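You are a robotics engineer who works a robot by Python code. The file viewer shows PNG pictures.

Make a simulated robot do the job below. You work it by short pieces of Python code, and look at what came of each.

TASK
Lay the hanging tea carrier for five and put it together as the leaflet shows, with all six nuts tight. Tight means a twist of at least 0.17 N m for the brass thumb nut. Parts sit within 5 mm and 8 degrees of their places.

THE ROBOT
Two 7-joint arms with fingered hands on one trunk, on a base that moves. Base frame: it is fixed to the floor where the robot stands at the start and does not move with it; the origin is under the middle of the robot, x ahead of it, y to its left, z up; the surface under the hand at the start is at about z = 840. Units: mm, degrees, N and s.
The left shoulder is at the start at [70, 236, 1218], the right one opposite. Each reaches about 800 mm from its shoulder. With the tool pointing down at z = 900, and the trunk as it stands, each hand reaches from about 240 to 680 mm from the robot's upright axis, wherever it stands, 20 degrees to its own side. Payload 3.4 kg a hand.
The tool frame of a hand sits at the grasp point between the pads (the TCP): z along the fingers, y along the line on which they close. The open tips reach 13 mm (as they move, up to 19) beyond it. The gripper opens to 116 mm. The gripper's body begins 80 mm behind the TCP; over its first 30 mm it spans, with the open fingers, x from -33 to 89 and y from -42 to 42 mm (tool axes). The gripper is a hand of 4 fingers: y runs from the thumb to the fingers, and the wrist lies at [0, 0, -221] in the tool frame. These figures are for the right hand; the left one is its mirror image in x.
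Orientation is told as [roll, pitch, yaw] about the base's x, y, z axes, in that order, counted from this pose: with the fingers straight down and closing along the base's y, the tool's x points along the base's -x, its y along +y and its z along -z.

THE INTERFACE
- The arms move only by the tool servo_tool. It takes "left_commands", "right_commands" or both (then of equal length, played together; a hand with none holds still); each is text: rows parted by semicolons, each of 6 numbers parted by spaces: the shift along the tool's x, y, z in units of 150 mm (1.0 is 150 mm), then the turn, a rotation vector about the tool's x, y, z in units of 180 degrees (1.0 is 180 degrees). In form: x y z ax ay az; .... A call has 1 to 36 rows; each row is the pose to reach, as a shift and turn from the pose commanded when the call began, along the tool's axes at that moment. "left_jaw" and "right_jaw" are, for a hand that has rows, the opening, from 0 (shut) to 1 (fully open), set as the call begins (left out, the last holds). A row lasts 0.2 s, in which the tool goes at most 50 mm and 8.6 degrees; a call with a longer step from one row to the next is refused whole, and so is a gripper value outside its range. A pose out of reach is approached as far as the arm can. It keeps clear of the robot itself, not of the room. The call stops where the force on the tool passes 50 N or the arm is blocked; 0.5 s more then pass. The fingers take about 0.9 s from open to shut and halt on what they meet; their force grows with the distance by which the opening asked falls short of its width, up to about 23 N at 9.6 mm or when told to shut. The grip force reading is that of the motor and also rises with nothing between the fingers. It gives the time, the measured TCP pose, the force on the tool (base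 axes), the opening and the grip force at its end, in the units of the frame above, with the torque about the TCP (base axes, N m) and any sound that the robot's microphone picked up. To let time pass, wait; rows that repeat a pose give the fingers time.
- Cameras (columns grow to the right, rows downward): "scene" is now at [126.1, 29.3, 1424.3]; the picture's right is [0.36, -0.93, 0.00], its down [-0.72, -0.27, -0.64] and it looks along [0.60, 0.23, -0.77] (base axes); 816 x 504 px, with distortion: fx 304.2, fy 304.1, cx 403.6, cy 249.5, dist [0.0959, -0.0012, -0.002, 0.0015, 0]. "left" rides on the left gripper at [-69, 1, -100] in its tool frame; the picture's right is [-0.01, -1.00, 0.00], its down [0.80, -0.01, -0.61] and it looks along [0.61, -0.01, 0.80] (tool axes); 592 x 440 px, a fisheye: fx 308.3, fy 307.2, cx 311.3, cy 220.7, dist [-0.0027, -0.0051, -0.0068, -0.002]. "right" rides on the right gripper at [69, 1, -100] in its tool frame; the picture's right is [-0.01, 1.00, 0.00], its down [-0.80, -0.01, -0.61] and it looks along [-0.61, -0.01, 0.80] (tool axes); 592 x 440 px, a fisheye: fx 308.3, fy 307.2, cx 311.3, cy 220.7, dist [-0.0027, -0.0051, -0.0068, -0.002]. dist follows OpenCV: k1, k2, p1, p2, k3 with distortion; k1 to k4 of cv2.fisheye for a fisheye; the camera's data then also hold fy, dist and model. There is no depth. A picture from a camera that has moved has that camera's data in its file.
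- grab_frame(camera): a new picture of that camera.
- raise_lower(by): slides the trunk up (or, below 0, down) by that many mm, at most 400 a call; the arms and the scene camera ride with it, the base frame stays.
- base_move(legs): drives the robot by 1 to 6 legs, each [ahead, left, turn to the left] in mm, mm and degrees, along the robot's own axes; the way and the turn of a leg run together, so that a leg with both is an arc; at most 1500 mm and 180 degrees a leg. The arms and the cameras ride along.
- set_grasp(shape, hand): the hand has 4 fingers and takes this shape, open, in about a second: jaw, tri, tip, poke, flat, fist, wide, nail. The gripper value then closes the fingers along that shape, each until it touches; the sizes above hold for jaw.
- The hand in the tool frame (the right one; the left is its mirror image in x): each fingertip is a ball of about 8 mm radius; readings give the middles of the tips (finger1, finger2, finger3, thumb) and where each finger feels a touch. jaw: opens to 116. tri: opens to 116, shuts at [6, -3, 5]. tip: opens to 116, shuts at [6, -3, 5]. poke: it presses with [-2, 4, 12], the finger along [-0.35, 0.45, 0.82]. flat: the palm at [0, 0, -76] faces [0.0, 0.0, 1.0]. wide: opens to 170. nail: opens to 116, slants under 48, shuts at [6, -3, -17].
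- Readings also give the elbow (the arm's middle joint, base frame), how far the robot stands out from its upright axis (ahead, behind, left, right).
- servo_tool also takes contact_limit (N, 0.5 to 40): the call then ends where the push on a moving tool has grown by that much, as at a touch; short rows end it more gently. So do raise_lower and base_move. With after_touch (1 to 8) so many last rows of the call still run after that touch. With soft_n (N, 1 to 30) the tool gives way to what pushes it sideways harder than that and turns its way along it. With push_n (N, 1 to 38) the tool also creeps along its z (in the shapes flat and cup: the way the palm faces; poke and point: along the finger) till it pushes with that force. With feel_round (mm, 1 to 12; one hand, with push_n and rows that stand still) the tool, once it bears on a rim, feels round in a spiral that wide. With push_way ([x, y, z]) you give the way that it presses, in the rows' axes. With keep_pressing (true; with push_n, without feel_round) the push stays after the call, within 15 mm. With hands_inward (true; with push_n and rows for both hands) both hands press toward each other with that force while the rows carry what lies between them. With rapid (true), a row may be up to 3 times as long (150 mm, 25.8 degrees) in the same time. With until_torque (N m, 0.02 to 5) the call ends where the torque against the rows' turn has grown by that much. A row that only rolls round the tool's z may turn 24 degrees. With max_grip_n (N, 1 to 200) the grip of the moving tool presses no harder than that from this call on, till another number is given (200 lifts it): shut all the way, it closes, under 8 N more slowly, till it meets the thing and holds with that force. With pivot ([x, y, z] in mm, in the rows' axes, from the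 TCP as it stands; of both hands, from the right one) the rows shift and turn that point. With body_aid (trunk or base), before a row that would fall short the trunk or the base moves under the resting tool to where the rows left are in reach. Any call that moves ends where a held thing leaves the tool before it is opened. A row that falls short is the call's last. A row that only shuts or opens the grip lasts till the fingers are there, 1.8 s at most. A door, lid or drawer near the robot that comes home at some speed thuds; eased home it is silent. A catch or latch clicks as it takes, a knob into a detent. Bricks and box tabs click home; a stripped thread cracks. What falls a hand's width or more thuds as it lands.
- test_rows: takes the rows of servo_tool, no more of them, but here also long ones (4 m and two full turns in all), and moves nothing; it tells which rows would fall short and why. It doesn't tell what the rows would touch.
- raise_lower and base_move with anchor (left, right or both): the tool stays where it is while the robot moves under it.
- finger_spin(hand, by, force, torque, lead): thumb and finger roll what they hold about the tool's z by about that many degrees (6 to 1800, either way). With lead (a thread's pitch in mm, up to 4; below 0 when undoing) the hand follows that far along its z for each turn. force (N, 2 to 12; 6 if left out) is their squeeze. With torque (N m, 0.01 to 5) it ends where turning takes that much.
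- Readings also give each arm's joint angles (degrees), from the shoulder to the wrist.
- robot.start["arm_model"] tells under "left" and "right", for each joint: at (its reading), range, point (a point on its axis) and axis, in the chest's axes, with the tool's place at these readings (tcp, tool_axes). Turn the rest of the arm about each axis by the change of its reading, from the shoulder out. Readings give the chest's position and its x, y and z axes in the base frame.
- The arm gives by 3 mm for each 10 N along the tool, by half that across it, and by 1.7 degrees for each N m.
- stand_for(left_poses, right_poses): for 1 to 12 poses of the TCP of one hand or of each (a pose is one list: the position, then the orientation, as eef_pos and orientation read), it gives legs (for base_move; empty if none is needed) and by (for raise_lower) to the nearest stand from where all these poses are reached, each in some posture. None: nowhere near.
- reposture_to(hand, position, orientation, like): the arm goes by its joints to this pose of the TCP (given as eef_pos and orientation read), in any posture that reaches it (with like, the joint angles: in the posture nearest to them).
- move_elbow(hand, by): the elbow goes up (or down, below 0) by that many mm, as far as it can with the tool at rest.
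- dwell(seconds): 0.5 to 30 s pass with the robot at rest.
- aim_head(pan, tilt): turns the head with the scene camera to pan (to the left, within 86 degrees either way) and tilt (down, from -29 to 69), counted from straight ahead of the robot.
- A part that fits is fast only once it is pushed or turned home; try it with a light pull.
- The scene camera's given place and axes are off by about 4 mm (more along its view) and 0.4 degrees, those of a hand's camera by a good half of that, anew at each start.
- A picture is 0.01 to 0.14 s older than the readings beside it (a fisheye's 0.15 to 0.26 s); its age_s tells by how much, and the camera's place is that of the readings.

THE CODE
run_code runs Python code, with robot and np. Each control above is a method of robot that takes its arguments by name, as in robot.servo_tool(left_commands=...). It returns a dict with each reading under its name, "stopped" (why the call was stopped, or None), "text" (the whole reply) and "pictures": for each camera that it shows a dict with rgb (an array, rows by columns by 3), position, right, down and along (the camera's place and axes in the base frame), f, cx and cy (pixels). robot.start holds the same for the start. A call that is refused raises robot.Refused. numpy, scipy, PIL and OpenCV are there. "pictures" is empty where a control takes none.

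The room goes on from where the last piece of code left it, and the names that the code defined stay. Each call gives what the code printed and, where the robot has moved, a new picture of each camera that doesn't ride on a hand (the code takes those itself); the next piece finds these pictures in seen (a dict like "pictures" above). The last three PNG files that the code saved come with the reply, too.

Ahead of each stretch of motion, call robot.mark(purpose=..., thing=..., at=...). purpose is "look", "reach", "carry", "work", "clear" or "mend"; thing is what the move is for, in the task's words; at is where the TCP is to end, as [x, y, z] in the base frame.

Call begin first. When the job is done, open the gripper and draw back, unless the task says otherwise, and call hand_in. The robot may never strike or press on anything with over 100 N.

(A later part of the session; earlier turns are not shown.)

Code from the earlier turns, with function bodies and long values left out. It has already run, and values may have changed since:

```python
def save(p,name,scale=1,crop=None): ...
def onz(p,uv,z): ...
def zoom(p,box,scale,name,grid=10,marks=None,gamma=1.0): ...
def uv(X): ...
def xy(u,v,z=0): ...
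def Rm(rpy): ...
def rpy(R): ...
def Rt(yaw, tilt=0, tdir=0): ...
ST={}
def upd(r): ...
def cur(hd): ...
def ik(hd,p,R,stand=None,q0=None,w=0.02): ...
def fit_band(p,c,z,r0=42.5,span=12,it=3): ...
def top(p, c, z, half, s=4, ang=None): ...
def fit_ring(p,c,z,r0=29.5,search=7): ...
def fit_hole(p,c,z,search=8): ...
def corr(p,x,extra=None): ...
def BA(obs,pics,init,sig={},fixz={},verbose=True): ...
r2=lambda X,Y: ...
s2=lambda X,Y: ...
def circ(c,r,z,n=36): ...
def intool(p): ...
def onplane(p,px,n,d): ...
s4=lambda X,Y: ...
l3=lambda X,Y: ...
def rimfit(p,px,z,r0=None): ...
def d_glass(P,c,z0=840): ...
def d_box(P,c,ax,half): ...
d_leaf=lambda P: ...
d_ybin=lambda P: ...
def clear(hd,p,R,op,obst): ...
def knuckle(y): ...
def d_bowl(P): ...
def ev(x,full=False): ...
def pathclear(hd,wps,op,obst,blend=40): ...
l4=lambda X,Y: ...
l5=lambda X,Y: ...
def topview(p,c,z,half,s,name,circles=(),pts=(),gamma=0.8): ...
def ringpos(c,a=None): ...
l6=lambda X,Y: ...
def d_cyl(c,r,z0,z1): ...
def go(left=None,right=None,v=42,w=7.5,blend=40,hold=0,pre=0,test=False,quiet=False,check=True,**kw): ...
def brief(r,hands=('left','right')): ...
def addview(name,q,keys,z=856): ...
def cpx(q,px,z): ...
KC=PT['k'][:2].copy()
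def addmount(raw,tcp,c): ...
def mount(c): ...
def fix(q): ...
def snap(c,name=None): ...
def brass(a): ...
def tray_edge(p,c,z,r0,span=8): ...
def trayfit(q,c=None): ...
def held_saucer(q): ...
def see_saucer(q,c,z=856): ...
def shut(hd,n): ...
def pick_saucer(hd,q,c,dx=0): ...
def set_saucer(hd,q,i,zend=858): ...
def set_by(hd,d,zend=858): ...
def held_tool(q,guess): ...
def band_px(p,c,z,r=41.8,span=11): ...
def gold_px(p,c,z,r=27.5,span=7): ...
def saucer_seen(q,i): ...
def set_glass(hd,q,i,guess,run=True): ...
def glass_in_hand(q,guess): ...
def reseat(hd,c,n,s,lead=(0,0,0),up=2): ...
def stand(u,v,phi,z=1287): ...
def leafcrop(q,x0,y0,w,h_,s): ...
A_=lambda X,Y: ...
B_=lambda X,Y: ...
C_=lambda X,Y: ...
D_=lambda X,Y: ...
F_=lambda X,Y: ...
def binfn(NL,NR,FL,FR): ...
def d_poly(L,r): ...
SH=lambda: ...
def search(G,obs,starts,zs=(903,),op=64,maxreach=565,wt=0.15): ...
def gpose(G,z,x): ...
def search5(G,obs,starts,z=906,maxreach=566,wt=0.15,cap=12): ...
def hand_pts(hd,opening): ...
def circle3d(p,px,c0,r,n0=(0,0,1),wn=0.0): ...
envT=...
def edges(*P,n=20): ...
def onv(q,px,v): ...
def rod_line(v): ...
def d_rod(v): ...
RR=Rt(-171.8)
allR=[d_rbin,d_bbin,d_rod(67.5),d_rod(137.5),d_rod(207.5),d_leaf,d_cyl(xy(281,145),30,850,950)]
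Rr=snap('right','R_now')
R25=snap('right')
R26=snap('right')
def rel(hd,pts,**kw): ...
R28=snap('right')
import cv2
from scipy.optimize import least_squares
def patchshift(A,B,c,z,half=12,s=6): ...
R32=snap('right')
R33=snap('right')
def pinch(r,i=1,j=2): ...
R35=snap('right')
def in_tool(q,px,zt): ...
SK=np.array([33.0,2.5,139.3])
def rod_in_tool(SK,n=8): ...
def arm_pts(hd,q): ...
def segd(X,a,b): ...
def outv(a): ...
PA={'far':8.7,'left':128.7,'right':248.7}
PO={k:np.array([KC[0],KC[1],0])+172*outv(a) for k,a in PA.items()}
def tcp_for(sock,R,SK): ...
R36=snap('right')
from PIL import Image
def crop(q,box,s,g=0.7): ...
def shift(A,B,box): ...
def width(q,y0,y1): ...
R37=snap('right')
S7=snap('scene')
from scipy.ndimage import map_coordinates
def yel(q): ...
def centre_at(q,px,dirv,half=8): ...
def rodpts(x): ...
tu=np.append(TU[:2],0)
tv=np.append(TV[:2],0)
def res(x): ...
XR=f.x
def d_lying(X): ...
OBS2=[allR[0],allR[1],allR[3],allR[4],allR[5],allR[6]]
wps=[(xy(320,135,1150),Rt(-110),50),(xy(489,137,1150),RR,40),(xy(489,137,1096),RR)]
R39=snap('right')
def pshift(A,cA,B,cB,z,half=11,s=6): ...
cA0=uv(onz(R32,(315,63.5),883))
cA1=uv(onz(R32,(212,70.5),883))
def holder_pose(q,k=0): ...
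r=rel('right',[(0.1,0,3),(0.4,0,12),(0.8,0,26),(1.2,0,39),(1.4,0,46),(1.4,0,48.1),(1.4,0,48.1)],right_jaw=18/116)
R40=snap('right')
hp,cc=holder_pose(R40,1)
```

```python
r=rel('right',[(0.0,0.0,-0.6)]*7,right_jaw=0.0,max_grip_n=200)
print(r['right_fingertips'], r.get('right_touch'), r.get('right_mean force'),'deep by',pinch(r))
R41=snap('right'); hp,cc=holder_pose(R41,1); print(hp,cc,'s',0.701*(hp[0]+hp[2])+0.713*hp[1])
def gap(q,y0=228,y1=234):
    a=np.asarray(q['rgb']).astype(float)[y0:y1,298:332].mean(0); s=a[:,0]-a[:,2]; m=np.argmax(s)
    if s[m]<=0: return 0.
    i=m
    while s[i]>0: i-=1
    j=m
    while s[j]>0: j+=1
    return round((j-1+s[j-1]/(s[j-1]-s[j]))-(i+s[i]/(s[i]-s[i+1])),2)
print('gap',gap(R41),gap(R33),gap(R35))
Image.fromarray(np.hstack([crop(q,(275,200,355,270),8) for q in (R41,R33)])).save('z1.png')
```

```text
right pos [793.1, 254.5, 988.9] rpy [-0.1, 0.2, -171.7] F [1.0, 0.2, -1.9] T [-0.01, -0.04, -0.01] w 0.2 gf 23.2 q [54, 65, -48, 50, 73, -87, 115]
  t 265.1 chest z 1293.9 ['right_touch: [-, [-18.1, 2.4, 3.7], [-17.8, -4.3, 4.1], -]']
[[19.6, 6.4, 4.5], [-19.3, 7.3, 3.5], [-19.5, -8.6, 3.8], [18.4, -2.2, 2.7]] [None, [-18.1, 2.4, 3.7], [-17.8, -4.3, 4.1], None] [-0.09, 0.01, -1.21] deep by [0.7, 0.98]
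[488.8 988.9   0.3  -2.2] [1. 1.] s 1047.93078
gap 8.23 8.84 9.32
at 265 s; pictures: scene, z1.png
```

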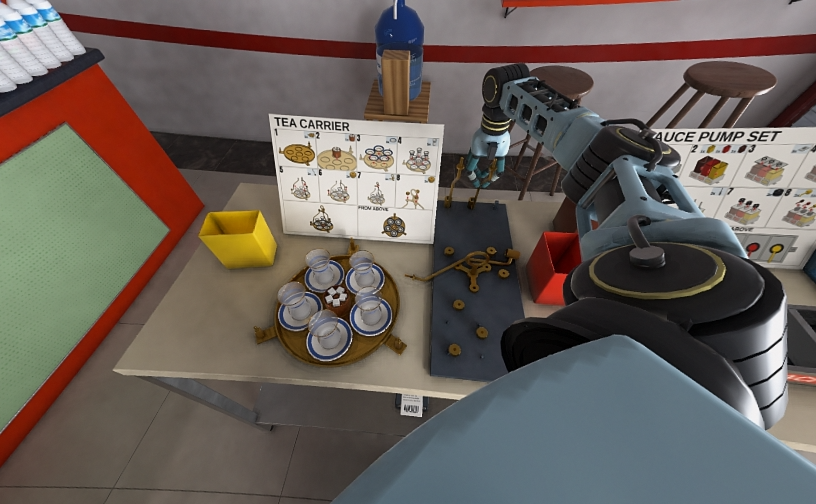

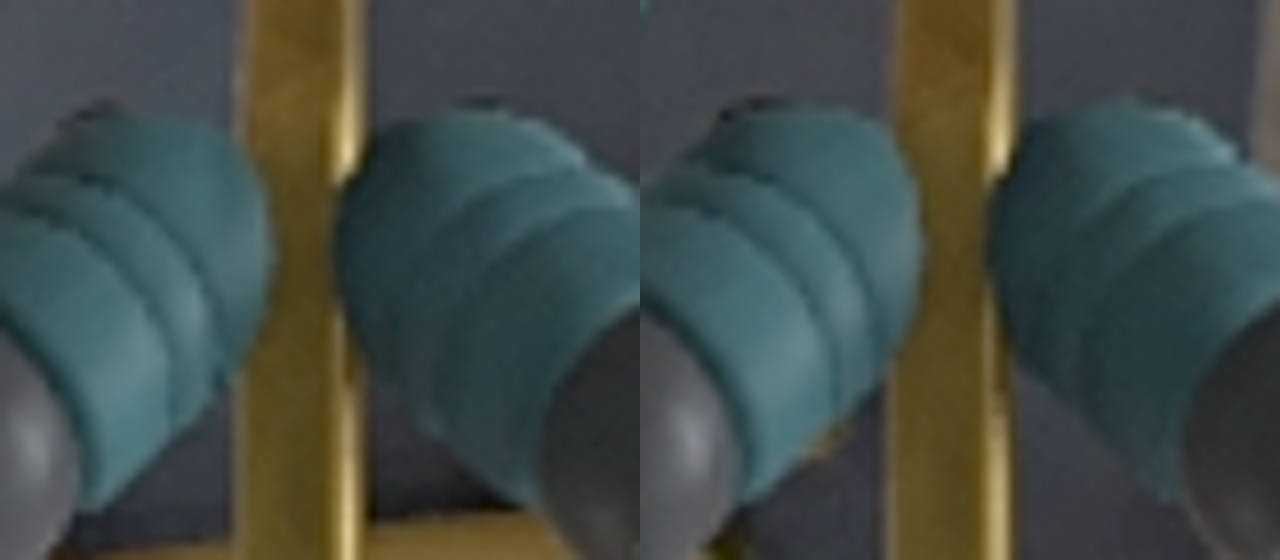

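```python
from skimage import measure as _m
```

```text
Traceback (most recent call last):
  File "code123", line 2, in <module>
    from skimage import measure as _m
ModuleNotFoundError: No module named 'skimage'
at 265 s; pictures: none, as the robot has not moved
```

```python
def teal(q):
    a=np.asarray(q['rgb']).astype(float); return (a[...,1]-a[...,0])/(a.sum(-1)/3+5)
def radial_edge(M,c,angs,r0=11,r1=24):
    out=[]
    for an in angs:
        d=np.array([np.cos(np.radians(an)),-np.sin(np.radians(an))]); s=np.arange(r0,r1,0.1)
        P=c[None]+s[:,None]*d; v=map_coordinates(M,[P[:,1],P[:,0]],order=1)
        hi=v[:20].mean(); lo=v[-15:].mean(); k=np.argmax(v<(hi+lo)/2); out.append(c+s[k]*d)
    return np.array(out)
def fit_tip(q,c0,side,open_=False,r=None):
    M=teal(q); c=np.array(c0,float)
    angs=np.arange(-40,111,8.) if open_ else np.array([58,64,70,76,82,88,94,100.])
    la=np.arange(-100,-66,5.)
    if side>0: angs=180-angs; la=180-la
    E=radial_edge(M,c,angs); L=radial_edge(M,c,la,11,32)
    a0=np.radians(-50 if side<0 else 230)
    def f(x):
        rr=x[2] if r is None else r; n=np.array([np.cos(x[3]),-np.sin(x[3])])
        return np.concatenate([np.linalg.norm(E-x[:2],axis=1)-rr,(L-x[:2])@n-rr,[(x[2]-17.7)*0.01]])
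    s=least_squares(f,[*c,17.7,a0]); return np.round(s.x[:3],2),round(np.degrees(s.x[3]),1),round(float(np.std(s.fun)),2)
print('open',fit_tip(R40,(277,231.5),-1,True),fit_tip(R40,(353,231),1,True))
for nm,q,cl,cr in [('R26',R26,(292.5,231),(337,231)),('R33',R33,(297,230),(331.5,230)),('R35',R35,(297,230),(331.5,230)),('R41',R41,(295,231),(332,231))]:
    print(nm,fit_tip(q,cl,-1,r=17.7),fit_tip(q,cr,1,r=17.7),gap(q))
print('L',shift(R33,R41,(274,222,303,250)),'R',shift(R33,R41,(325,222,354,250)))
print('L',shift(R33,R26,(274,222,303,250)),'R',shift(R33,R26,(325,222,354,250)))
```

```text
open (array([278.6, 230.8,  16.4]), np.float64(-41.7), 2.27) (array([353.4, 230.9,  18.1]), np.float64(224.4), 0.47)
R26 (array([287.4, 229.4,  17.7]), np.float64(-29.5), 2.55) (array([336.9, 231.5,  17.7]), np.float64(228.9), 0.37) 9.92
R33 (array([298.1, 230.9,  17.7]), np.float64(-50.4), 0.54) (array([331. , 230.8,  17.7]), np.float64(232.7), 0.55) 8.84
R35 (array([298.6, 230.8,  17.7]), np.float64(-49.3), 0.44) (array([331.4, 230.7,  17.7]), np.float64(232.7), 0.45) 9.32
R41 (array([296. , 232.1,  17.7]), np.float64(-48.6), 0.34) (array([330.7, 231.3,  17.7]), np.float64(229.4), 1.1) 8.23
L (array([-2.1,  1.2]), 0.981) R (array([-0.5,  0.7]), 0.971)
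L (array([-2.9,  1.3]), 0.968) R (array([5. , 0.9]), 0.98)
at 265 s; pictures: none, as the robot has not moved
```

```python
def avgsnap(c,n=6):
    L=[snap(c) for _ in range(n)]; q=dict(L[-1]); q['rgb']=np.clip(np.mean([np.asarray(x['rgb']).astype(float) for x in L],0)+0.5,0,255).astype(np.uint8); q['all']=L; return q
def xdeep(q,ref=None):
    l=shift(R41,q,(274,222,303,250))[0]; r_=shift(R41,q,(325,222,354,250))[0]
    yc=(34.6+r_[0]-l[0])/2/2.275; g=gap(q); yb=(g-0.8)/2/2.32
    xs=np.linspace(-3,5,801); d=np.hypot(yc,xs); a=(12.25-62.4+d*d)/(2*d); hh=np.sqrt(np.clip(12.25-a*a,0,None)); y=a*yc/d+hh*xs/d
    return dict(yc=round(float(yc),2),gap=float(g),x=round(float(np.interp(yb,y,xs)),2),dy=round(float(l[1]+r_[1])/2,2))
robot.mark(purpose='carry',thing='second rod',at=[798.0,255.0,1010.0])
r=rel('right',[(2,0,-0.6),(4.5,0,-1.8),(5,0,-4),(5,0,-8),(5,0,-13),(5,0,-18),(5,0,-21),(5,0,-21),(5,0,-21)],contact_limit=4,max_grip_n=15)
print(r['stopped'],r['right_fingertips'], r.get('right_touch'), r.get('right_mean force'),'deep by',pinch(r))
R42=avgsnap('right'); print(xdeep(R42),[gap(x) for x in R42['all']])
r=robot.dwell(seconds=3); upd(r); brief(r,('right',)); print(r.get('right_mean force'))
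R43=avgsnap('right'); print(xdeep(R43),[gap(x) for x in R43['all']])
print(xdeep(R41),xdeep(R33),xdeep(R35),xdeep(R26))
print('socket',shift(R42,R43,(295,50,335,90)))
Image.fromarray(np.hstack([crop(q,(275,200,355,270),8) for q in (R42,R43)])).save('z1.png')
```

```text
right pos [799.1, 253.4, 1009.4] rpy [-0.1, 0.1, -171.7] F [0.6, 0.0, -1.5] T [0.01, -0.02, 0.0] w 0.2 gf 15.1 q [58, 64, -47, 48, 71, -90, 114]
  t 267.0 chest z 1293.9 ['right_touch: [-, [-18.0, 3.7, 3.6], [-18.0, -4.2, 4.5], -]']
None [[18.6, 6.7, 4.3], [-19.2, 7.5, 4.7], [-19.0, -9.4, 4.8], [19.0, -3.7, 2.6]] [None, [-18.0, 3.7, 3.6], [-18.0, -4.2, 4.5], None] [-0.05, -0.6, -1.8] deep by [1.63, 0.91]
{'yc': 7.84, 'gap': 9.09, 'x': 2.07, 'dy': -0.17} [np.float64(9.07), np.float64(9.07), np.float64(9.1), np.float64(9.13), np.float64(9.08), np.float64(9.07)]
right pos [799.1, 253.4, 1009.2] rpy [-0.1, 0.1, -171.7] F [-0.3, 0.2, -1.5] T [0.02, 0.02, 0.01] w 0.2 gf 14.6 q [58, 64, -47, 48, 71, -90, 114]
  t 270.0 chest z 1293.9 ['right_touch: [-, [-18.1, 3.2, 4.5], [-18.0, -4.4, 3.1], -]']
[0.01, -0.01, -1.48]
{'yc': 7.8, 'gap': 9.12, 'x': 2.12, 'dy': -0.2} [np.float64(9.11), np.float64(9.14), np.float64(9.06), np.float64(9.11), np.float64(9.15), np.float64(9.1)]
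{'yc': 7.6, 'gap': 8.23, 'x': 2.02, 'dy': -0.0} {'yc': 7.13, 'gap': 8.84, 'x': 2.73, 'dy': -0.96} {'yc': 7.3, 'gap': 9.32, 'x': 2.73, 'dy': -1.31} {'yc': 8.88, 'gap': 9.92, 'x': 0.93, 'dy': 0.29}
socket (array([-0.1, -0.2]), 0.984)
at 270 s; pictures: scene, z1.png
```

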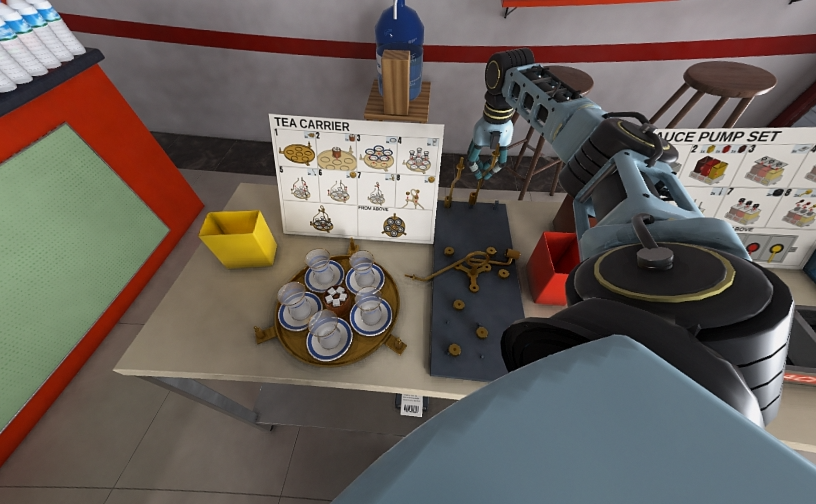

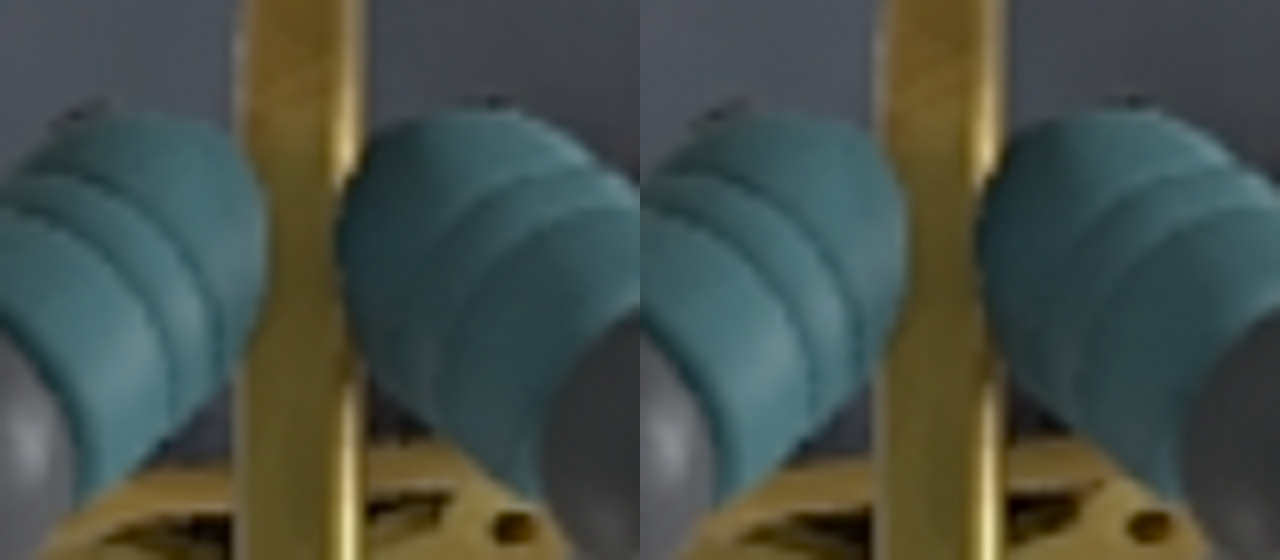

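```python
robot.mark(purpose='mend',thing='second rod',at=[799.0,253.4,988.0])
def relq(hd,pts,**kw):
    s='; '.join(' '.join('%.5f'%v for v in (list(np.array(p[:3])/150.)+list(np.array(p[3:6] if len(p)>3 else (0,0,0))/180.))) for p in pts)
    r=robot.servo_tool(**{hd+'_commands':s},**kw); upd(r); return r
r=relq('right',[(0,0,4),(0,0,10),(0,0,15),(0,0,18),(0,0,19),(0,0,19),(0,0,19),(0,0,19)],max_grip_n=200)
def rep(r,tag):
    F=np.array(r.get('right_mean force') or r['right_ft_force']); q=snap('right')
    try: xd=xdeep(q)
    except Exception as e: xd=None
    print(tag,'z',r['right_eef_pos'][2],'Fu %.2f Fv %.2f Fz %.2f'%(F@tu,F@tv,F[2]),'last',r['right_ft_force'],'gf',r['right_finger_force'],pinch(r),xd); return F,q
F,q=rep(r,'down'); LOG=[q]; tot=0; Fm=-9
for k in range(7):
    r=relq('right',[(0,0,0.7)]*5); tot+=0.7
    F,q=rep(r,'%.1f'%tot); LOG.append(q)
    if pinch(r) is None or F[2]>7.5 or F[2]<Fm-0.8: break
    Fm=max(Fm,F[2])
Image.fromarray(np.hstack([crop(q,(290,195,340,265),5) for q in LOG])).save('z1.png')
```

```text
down z 990.5 Fu -0.03 Fv 0.20 Fz -1.71 last [-0.5, 0.5, -1.3] gf 22.7 [0.13, -0.07] {'yc': 7.6, 'gap': 8.7, 'x': 2.2, 'dy': -0.11}
0.7 z 990.0 Fu 0.08 Fv -0.05 Fz -1.39 last [0.4, -0.8, -1.9] gf 22.8 [0.56, 0.28] {'yc': 7.61, 'gap': 8.71, 'x': 2.19, 'dy': -0.12}
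1.4 z 989.6 Fu -0.05 Fv -0.12 Fz -1.18 last [-0.8, -0.4, -1.1] gf 23.0 [0.35, 0.49] {'yc': 7.63, 'gap': 8.77, 'x': 2.19, 'dy': -0.16}
2.1 z 989.2 Fu -0.41 Fv -0.38 Fz -1.15 last [-0.5, 0.1, -0.2] gf 22.9 [-0.36, 0.21] {'yc': 7.61, 'gap': 8.82, 'x': 2.23, 'dy': -0.06}
2.8 z 988.6 Fu -1.05 Fv -0.43 Fz 0.68 last [-1.1, -1.2, 0.7] gf 23.1 [-0.08, 1.06] {'yc': 7.62, 'gap': 9.4, 'x': 2.43, 'dy': -0.07}
3.5 z 988.3 Fu -1.98 Fv -0.29 Fz 2.87 last [-2.5, -1.1, 2.7] gf 23.1 [0.78, 0.98] {'yc': 7.56, 'gap': 9.99, 'x': 2.71, 'dy': -0.02}
4.2 z 984.0 Fu -8.12 Fv -0.69 Fz -5.12 last [-8.1, -2.0, -4.4] gf 23.0 None None
at 279 s; pictures: scene, z1.png
```

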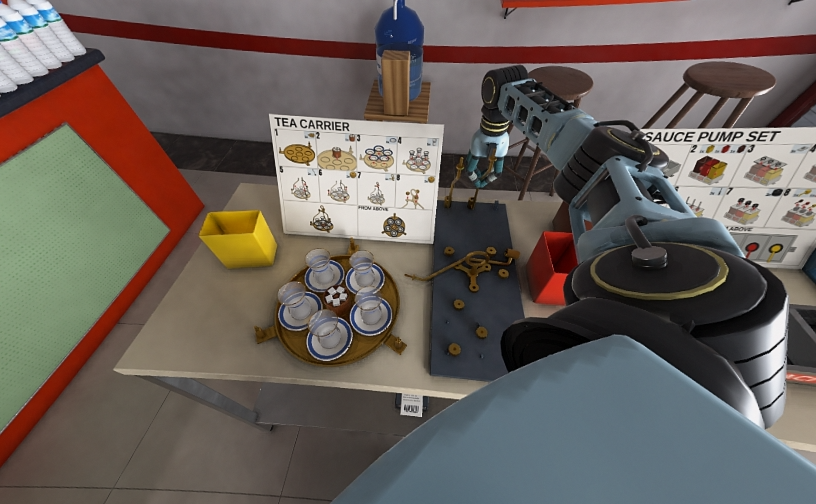

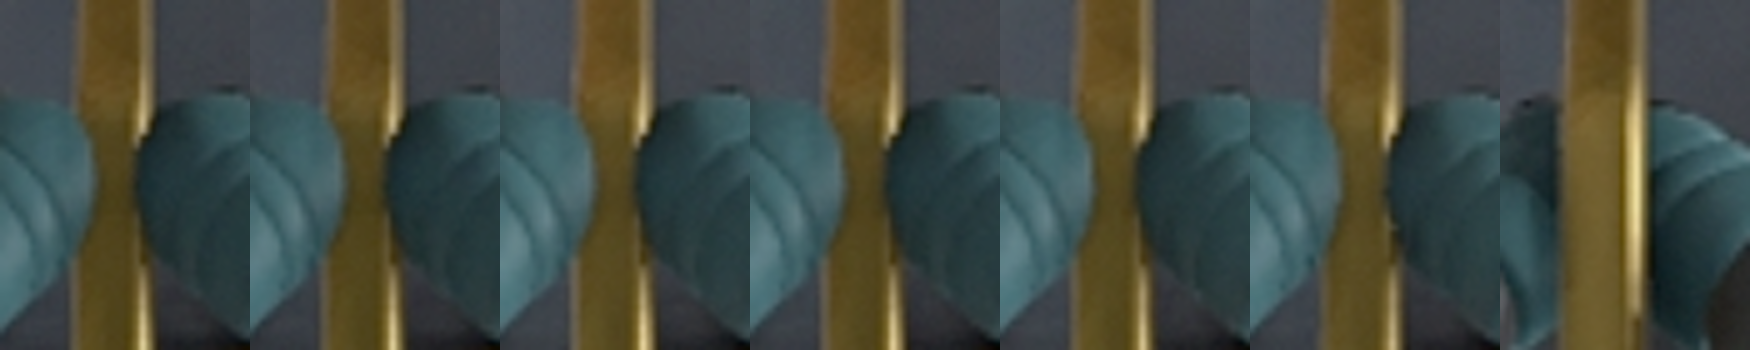

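```python
robot.mark(purpose='mend',thing='second rod',at=[793.1,254.5,989.4])
r=rel('right',[(-1,0,0),(-3,0,-1),(-5,0,-2.9),(-5,0,-2.9),(-5,0,-2.9)],right_jaw=14/116,max_grip_n=6)
R44=snap('right'); hp,cc=holder_pose(R44,1); print(hp,cc,'s',0.701*(hp[0]+hp[2])+0.713*hp[1])
r=relq('right',[(0,0,0)]*8,right_jaw=0.0,max_grip_n=6)
F,R45=rep(r,'shut'); print(r['right_fingertips'],r.get('right_touch'),r['time'])
Image.fromarray(np.hstack([crop(q,(275,200,355,270),8) for q in (R45,R41)])).save('z1.png')
```

```text
right pos [794.1, 253.5, 988.6] rpy [-0.1, 0.2, -171.7] F [0.3, -0.7, 0.7] T [0.03, -0.02, -0.04] w 13.4 gf 0.1 q [54, 65, -47, 50, 72, -88, 115]
  t 279.8 chest z 1293.0 []
[489.6 988.6   0.5  -1.8] [1. 1.] s 1048.41087
shut z 988.4 Fu 0.05 Fv 0.05 Fz -0.43 last [1.2, 0.7, -1.8] gf 6.2 [-0.0, 0.29] {'yc': 8.35, 'gap': 10.38, 'x': 1.95, 'dy': -0.34}
[[19.5, 7.3, 4.4], [-19.0, 9.8, 5.5], [-18.5, -9.4, 5.6], [19.4, -4.5, 4.0]] [None, [-18.9, 4.0, 5.6], [-18.5, -2.9, 5.2], None] 282.6
at 283 s; pictures: scene, z1.png
```

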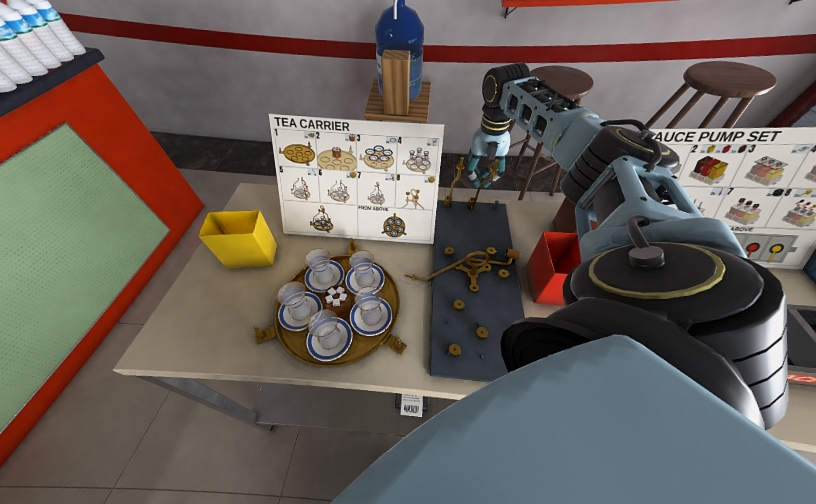

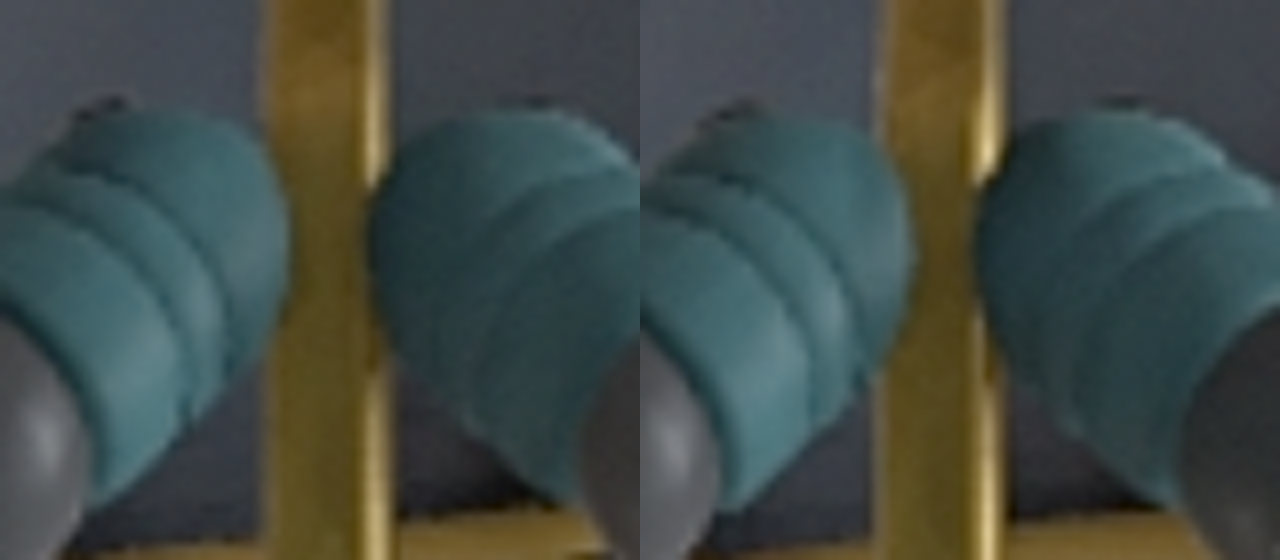

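```python
K3=np.array([KC[0],KC[1],0])
def pol(X): d=np.asarray(X)[:2]-K3[:2]; return round(float(np.hypot(*d)),1),round(float(np.degrees(np.arctan2(d[1],d[0]))%360),1)
print('left post',pol(onz(R36,(310.2,43.8),878)),'tab corners',[pol(onz(R36,p_,846)) for p_ in [(298.7,29.5),(322,29.3)]],np.linalg.norm(onz(R36,(298.7,29.5),846)-onz(R36,(322,29.3),846)))
zoom(R37,(150,5,220,65),14,'z1.png',grid=10,gamma=0.7)
zoom(S7,(380,338,415,370),26,'z2.png',grid=5,gamma=0.7)
RRt=Rt(PA['right']-180)
p,R=cur('right'); zc=1108
hovR=tcp_for(PO['right']+np.array([0,0,915.])-8*outv(PA['right']),RRt,SK)
print(np.round(uv(hovR),1))
p1=p+np.array([0,0,45.])+5*tu
def yawpath(p1,ctrl,yaw0,yaw1,N,ease=0.16,yaw_from=0.04,yaw_to=0.97):
    from scipy.interpolate import BSpline
    C=np.array([p1]+list(ctrl)); k=3; n=len(C); t=np.concatenate([[0]*k,np.linspace(0,1,n-k+1),[1]*k]); sp=BSpline(t,C,k)
    s=np.linspace(0,1,800); X=sp(s); L=np.concatenate([[0],np.cumsum(np.linalg.norm(np.diff(X,axis=0),axis=1))])
    def prof(a,b,e):
        tt=np.linspace(0,1,2001); x=np.clip((tt-a)/(b-a),0,1); v=np.clip(np.minimum(x,1-x)/e,0,1); v=0.5-0.5*np.cos(np.pi*v); c=np.cumsum(v); return lambda u:np.interp(u,tt,c/c[-1])
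    fp=prof(0,1,ease); fy=prof(yaw_from,yaw_to,ease*0.8); out=[]
    for i in range(1,N+1):
        l=fp(i/N)*L[-1]; out.append((np.array([np.interp(l,L,X[:,j]) for j in range(3)]),yaw0+(yaw1-yaw0)*fy(i/N)))
    return out,L[-1]
top_=hovR.copy(); top_[2]=zc
YP,L=yawpath(p1,[np.array([p1[0],p1[1],zc]),xy(440,125,zc+6),xy(330,120,zc+4),xy(210,230,zc),top_,hovR],-171.7,PA['right']-180,36)
print(L)
q=np.array(ST['right_joint angles']); rt=rod_in_tool(SK); OBS3=[allR[0],allR[1],allR[4],allR[5],allR[6]]
PP=np.array([p1]+[a for a,b in YP]); acc=np.linalg.norm(np.diff(PP,2,axis=0),axis=1)/0.04/1000; print('acc',np.round(acc,2)); print('dyaw',np.round(np.diff([b for a,b in YP]),1))
for (pp,yw) in YP[1::2]:
    RRr=Rt(yw); q,e=ik('right',pp,RRr,None,q); A=arm_pts('right',q); X=pp+rt@RRr.T
    print(np.round(uv(pp)),round(yw),np.round(q),round(e,2),'fa',round(segd(X,A[3],A[5]).min()),'rod',[round(float(np.min(o(X)))) for o in OBS3],round(min(float(np.min(o(X))) for o in envT)),'hand',np.round(clear('right',pp,RRr,0,OBS3)))
```

```text
left post (169.8, 128.3) tab corners [(184.7, 132.1), (184.7, 124.3)] 25.350372154931932
[ 106.6  346.3 1054.3]
556.1577992083053
acc [0.1 0.1 0.1 0.1 0.1 0.2 0.2 0.1 0.  0.  0.  0.1 0.1 0.1 0.1 0.  0.  0.  0.  0.  0.  0.  0.  0.  0.  0.  0.  0.  0.1 0.1 0.1 0.2 0.1 0.1 0.1]
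dyaw [0.1 1.3 3.9 6.6 8.1 8.2 8.2 8.2 8.2 8.2 8.2 8.2 8.2 8.2 8.2 8.2 8.2 8.2 8.2 8.2 8.2 8.2 8.2 8.2 8.2 8.2 8.2 8.2 8.2 8.2 7.3 4.9 2.1 0.3 0. ]
[ 494.  138. 1037.] -172 [ 62.  64. -47.  48.  69. -95. 114.] 0.0 fa 90 rod [197, 225, 63, 113, 178] 339 hand [186. 205.  57.  64. 176.]
[ 493.  138. 1056.] -166 [ 64.  65. -47.  49.  69. -97. 109.] 0.0 fa 83 rod [203, 225, 68, 114, 183] 348 hand [194. 213.  67.  65. 184.]
[ 485.  136. 1090.] -152 [  66.   68.  -47.   54.   70. -101.   96.] 0.0 fa 71 rod [200, 225, 68, 113, 180] 347 hand [203. 229.  62.  78. 196.]
[ 457.  130. 1110.] -135 [  63.   76.  -46.   67.   77. -103.   86.] 0.0 fa 69 rod [179, 222, 56, 102, 156] 334 hand [196. 235.  57. 110. 192.]
[ 420.  126. 1113.] -119 [  58.   85.  -48.   81.   86. -100.   77.] 0.01 fa 79 rod [153, 218, 53, 100, 123] 305 hand [179. 230.  40. 135. 176.]
[ 383.  125. 1113.] -102 [ 57.  94. -51.  93.  92. -95.  66.] 0.0 fa 93 rod [135, 219, 60, 106, 89] 276 hand [167. 229.  44. 155. 163.]
[ 347.  132. 1112.] -86 [ 57.  99. -53. 103.  96. -92.  55.] 0.0 fa 106 rod [132, 228, 78, 120, 49] 246 hand [165. 237.  46. 172. 152.]
[ 314.  147. 1111.] -69 [ 57. 102. -54. 112.  97. -91.  45.] 0.0 fa 115 rod [146, 250, 90, 139, 26] 217 hand [172. 256.  45. 189. 148.]
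[ 283.  167. 1110.] -53 [ 58. 102. -54. 119.  98. -91.  35.] 0.0 fa 122 rod [166, 279, 100, 162, 32] 192 hand [186. 281.  63. 207. 147.]
[ 255.  191. 1110.] -36 [ 58. 100. -53. 124.  97. -92.  26.] 0.0 fa 126 rod [189, 310, 108, 185, 49] 162 hand [204. 309.  81. 220. 147.]
[ 228.  216. 1109.] -20 [ 59.  96. -52. 129.  96. -93.  18.] 0.0 fa 129 rod [213, 345, 103, 202, 75] 133 hand [226. 340. 115. 238. 151.]
[ 203.  242. 1109.] -4 [ 60.  90. -52. 132.  95. -96.   9.] 0.0 fa 130 rod [239, 382, 111, 222, 107] 108 hand [248. 368. 151. 257. 163.]
[ 177.  269. 1108.] 13 [ 61.  82. -52. 134.  93. -99.   1.] 0.0 fa 131 rod [267, 417, 146, 244, 141] 89 hand [273. 398. 173. 278. 183.]
[ 152.  296. 1105.] 29 [  62.   74.  -53.  134.   91. -102.   -7.] 0.0 fa 131 rod [295, 452, 197, 263, 176] 74 hand [296. 432. 195. 296. 208.]
[ 128.  322. 1097.] 46 [  63.   65.  -56.  134.   88. -104.  -17.] 0.0 fa 131 rod [318, 484, 252, 280, 208] 54 hand [316. 462. 222. 313. 234.]
[ 110.  342. 1076.] 61 [  62.   60.  -60.  134.   84. -103.  -28.] 0.0 fa 131 rod [335, 501, 292, 286, 228] 34 hand [329. 478. 247. 317. 239.]
[ 107.  346. 1058.] 68 [  61.   59.  -63.  133.   80. -101.  -35.] 0.0 fa 131 rod [336, 503, 303, 283, 229] 22 hand [327. 478. 253. 310. 231.]
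[ 107.  346. 1054.] 69 [  60.   59.  -63.  133.   80. -101.  -36.] 0.0 fa 131 rod [336, 503, 304, 282, 229] 19 hand [326. 477. 254. 308. 229.]
at 283 s; pictures: z1.png, z2.png
```

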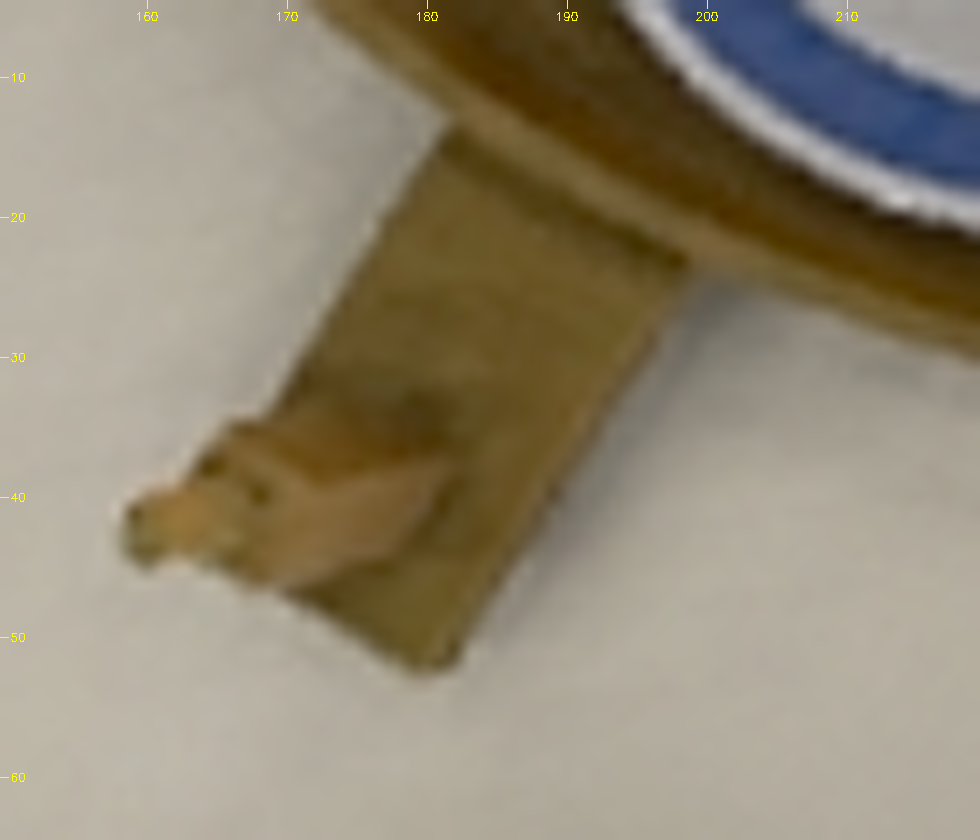

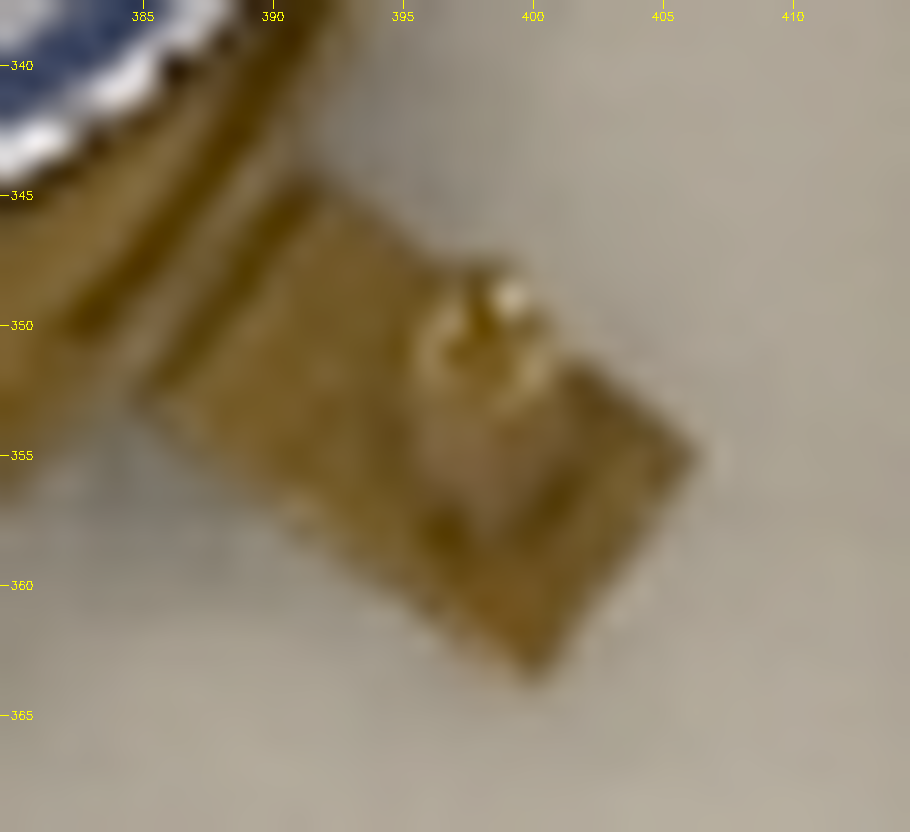

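```python
PO={k:K3+170*outv(a) for k,a in PA.items()}
hovR=tcp_for(PO['right']+np.array([0,0,912.])-8*outv(PA['right']),RRt,SK)
robot.mark(purpose='carry',thing='second rod',at=[float(x) for x in hovR])
r=relq('right',[(0,0,0),(2,0,-0.6),(4.5,0,-1.8),(5,0,-5),(5,0,-11),(5,0,-19),(5,0,-28),(5,0,-37),(5,0,-43),(5,0,-45)],max_grip_n=18)
F,R46=rep(r,'lifted'); print(r['time'],r['stopped'])
save(R46,'R46.png',2)
zoom(R46,(285,40,345,100),15,'z1.png',grid=10,gamma=0.7)
```

```text
lifted z 1034.6 Fu 0.04 Fv 0.30 Fz -2.00 last [0.0, 0.3, -2.0] gf 17.7 [0.27, 1.55] {'yc': 8.08, 'gap': 7.66, 'x': 1.16, 'dy': -0.91}
285.0 None
at 285 s; pictures: scene, R46.png, z1.png
```

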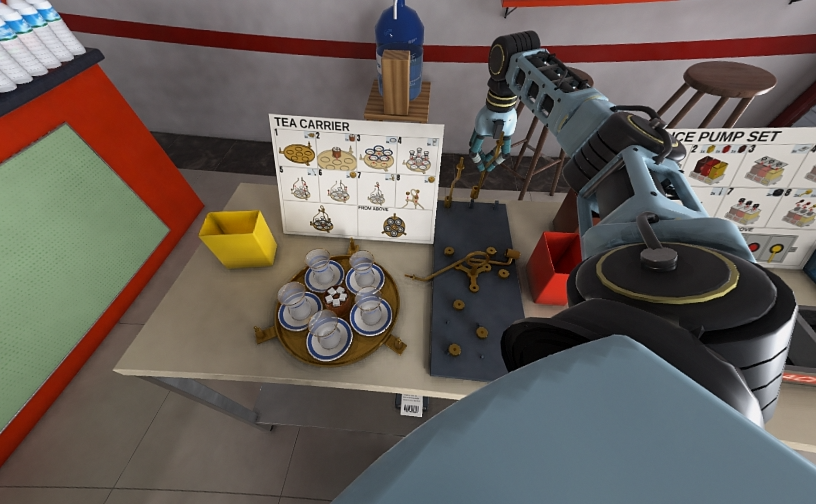

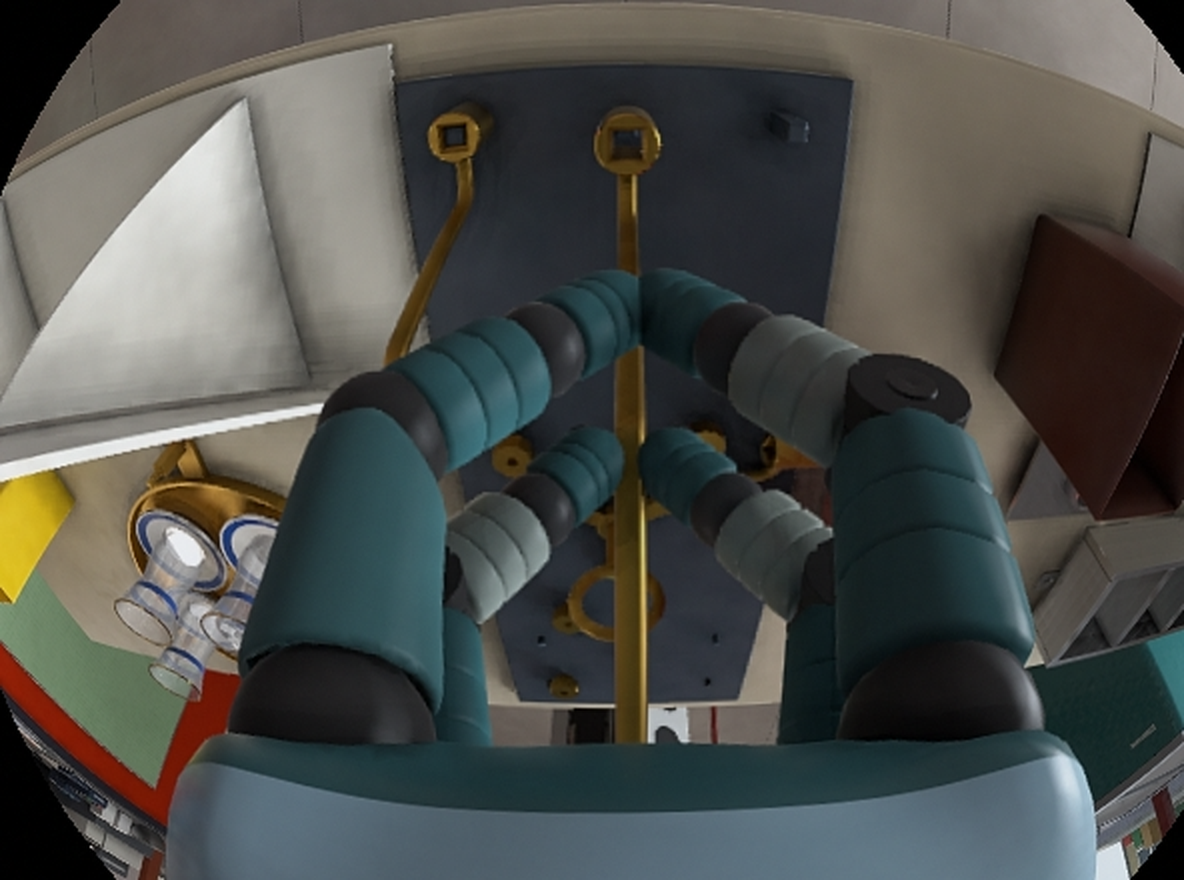

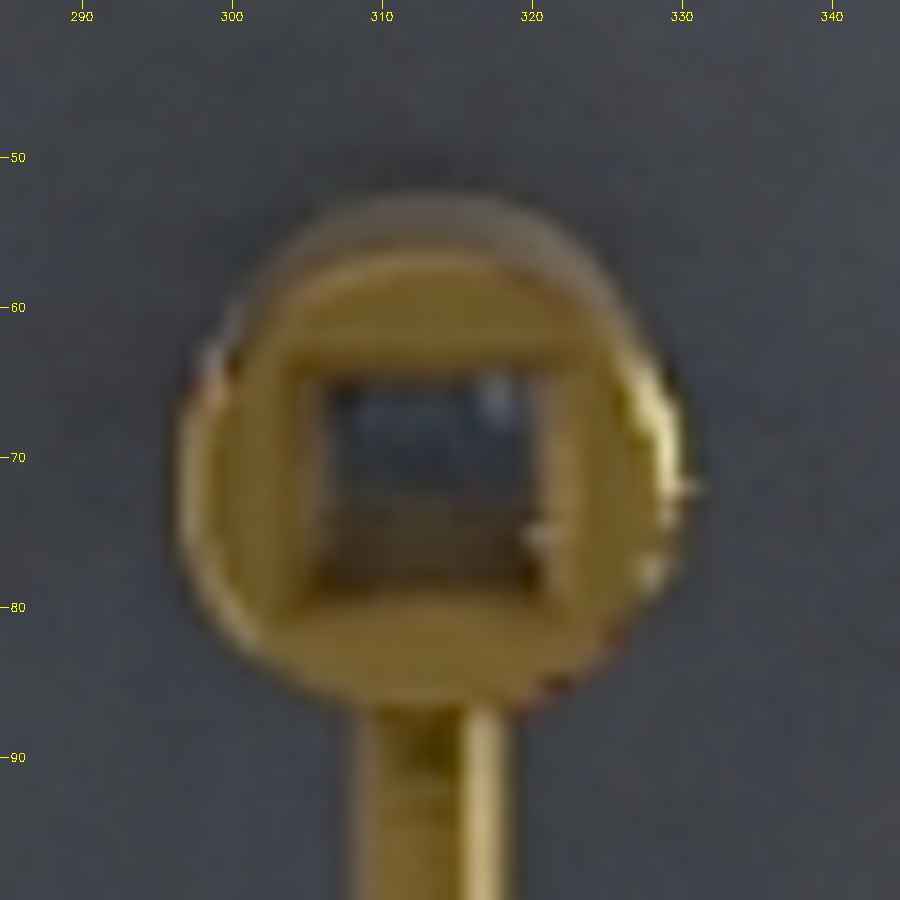

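```python
R47=avgsnap('right',8); print(xdeep(R47),[gap(x) for x in R47['all']])
r=robot.dwell(seconds=1.5); upd(r); print(r['time'],r.get('right_mean force'),pinch(r))
R48=avgsnap('right',8); print(xdeep(R48),[gap(x) for x in R48['all']])
print('socket',shift(R47,R48,(295,50,335,90)),'L',shift(R47,R48,(274,222,303,250)),'R',shift(R47,R48,(325,222,354,250)))
Image.fromarray(np.hstack([crop(q,(275,200,355,270),8) for q in (R47,R48)])).save('z1.png')
```

```text
{'yc': 8.01, 'gap': 7.66, 'x': 1.28, 'dy': -0.77} [np.float64(7.68), np.float64(7.67), np.float64(7.66), np.float64(7.64), np.float64(7.64), np.float64(7.66), np.float64(7.65), np.float64(7.69)]
286.6 [-0.05, -0.01, -1.76] [0.98, -0.07]
{'yc': 7.87, 'gap': 7.66, 'x': 1.47, 'dy': -0.73} [np.float64(7.67), np.float64(7.6), np.float64(7.67), np.float64(7.66), np.float64(7.73), np.float64(7.69), np.float64(7.64), np.float64(7.72)]
socket (array([0.6, 0.7]), 0.928) L (array([ 0., -0.]), 1.0) R (array([ 0., -0.]), 0.998)
at 287 s; pictures: scene, z1.png
```

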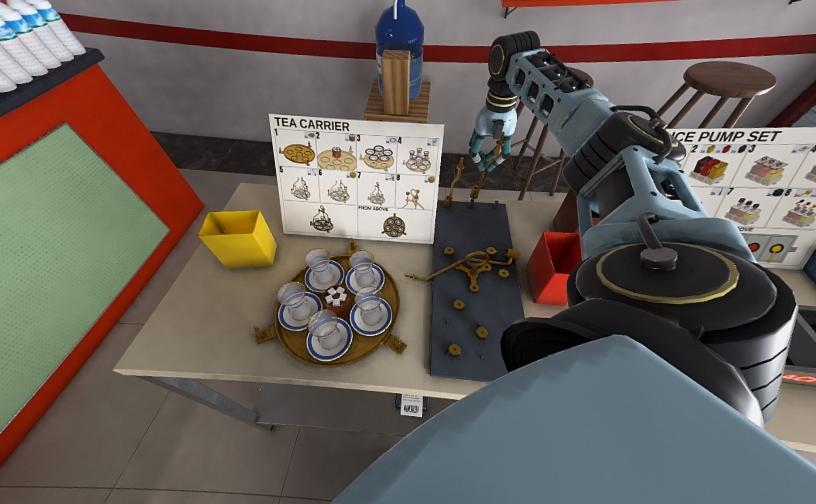

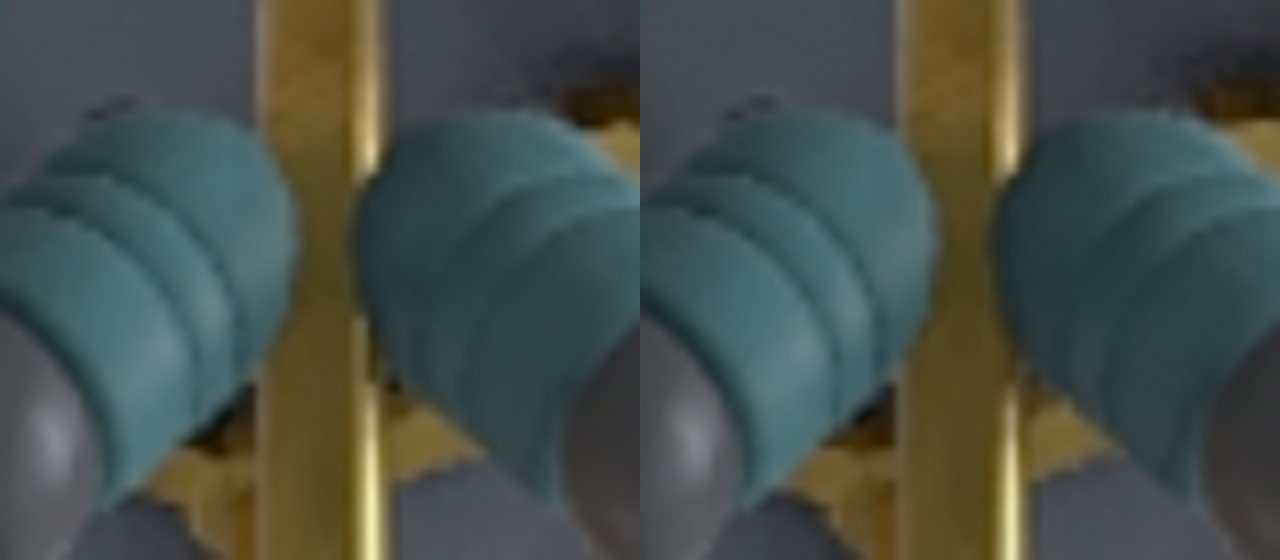

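```python
def yawrows(hd,YP):
    p,R=cur(hd); y0=rpy(R)[2]; y0=y0+360*np.round((YP[0][1]-y0)/360)
    R0=Rt(y0)
    return '; '.join(' '.join('%.5f'%v for v in list(R0.T@(a-p)/150.)+[0,0,-(b-y0)/180.]) for a,b in YP)
SK=np.array([32.5,2.3,139.3])
hovR=tcp_for(PO['right']+np.array([0,0,912.])-8*outv(PA['right']),RRt,SK); top_=hovR.copy(); top_[2]=zc
p1,R=cur('right')
YP,L=yawpath(p1,[np.array([p1[0],p1[1],zc]),xy(440,125,zc+6),xy(330,120,zc+4),xy(210,230,zc),top_,hovR],rpy(R)[2],PA['right']-180,36)
cmd=yawrows('right',YP)
t=robot.test_rows(right_commands=cmd); print(t['text'][:400])
```

```text
every row is in reach
right fingertips at the last pose, as now bent (base frame): [[372.0, 392.0, 1047.0], [384.0, 428.0, 1047.0], [400.0, 422.0, 1046.0], [381.0, 388.0, 1048.0]]
at 287 s; pictures: scene
```

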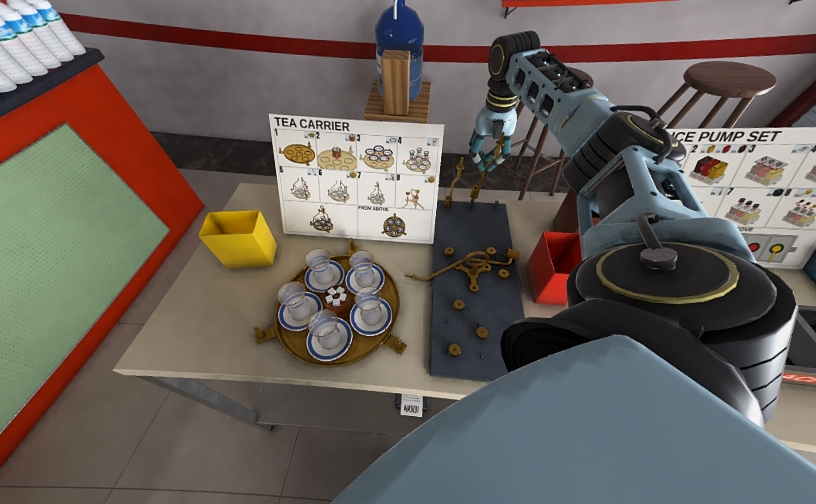

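```python
r=robot.servo_tool(right_commands=cmd); upd(r); brief(r,('right',)); print(r['stopped'],pinch(r))
R49=avgsnap('right',4); save(R49,'R49.png',2)
try: print(xdeep(R49))
except Exception as e: print(e)
zoom(R49,(280,20,350,100),12,'z1.png',grid=10,gamma=0.7)
```

```text
right pos [386.2, 407.7, 1052.7] rpy [0.1, -0.1, 68.8] F [0.3, -0.2, -1.5] T [-0.03, 0.02, 0.01] w 0.0 gf 18.2 q [57, 59, -60, 134, 78, -102, -36]
  t 294.8 chest z 1292.6 ['right_touch: [-, [-17.7, 4.1, 4.6], [-18.4, -3.3, 3.8], -]']
None [0.69, 1.42]
{'yc': 9.12, 'gap': 8.23, 'x': -0.7, 'dy': -4.1}
at 295 s; pictures: scene, R49.png, z1.png
```

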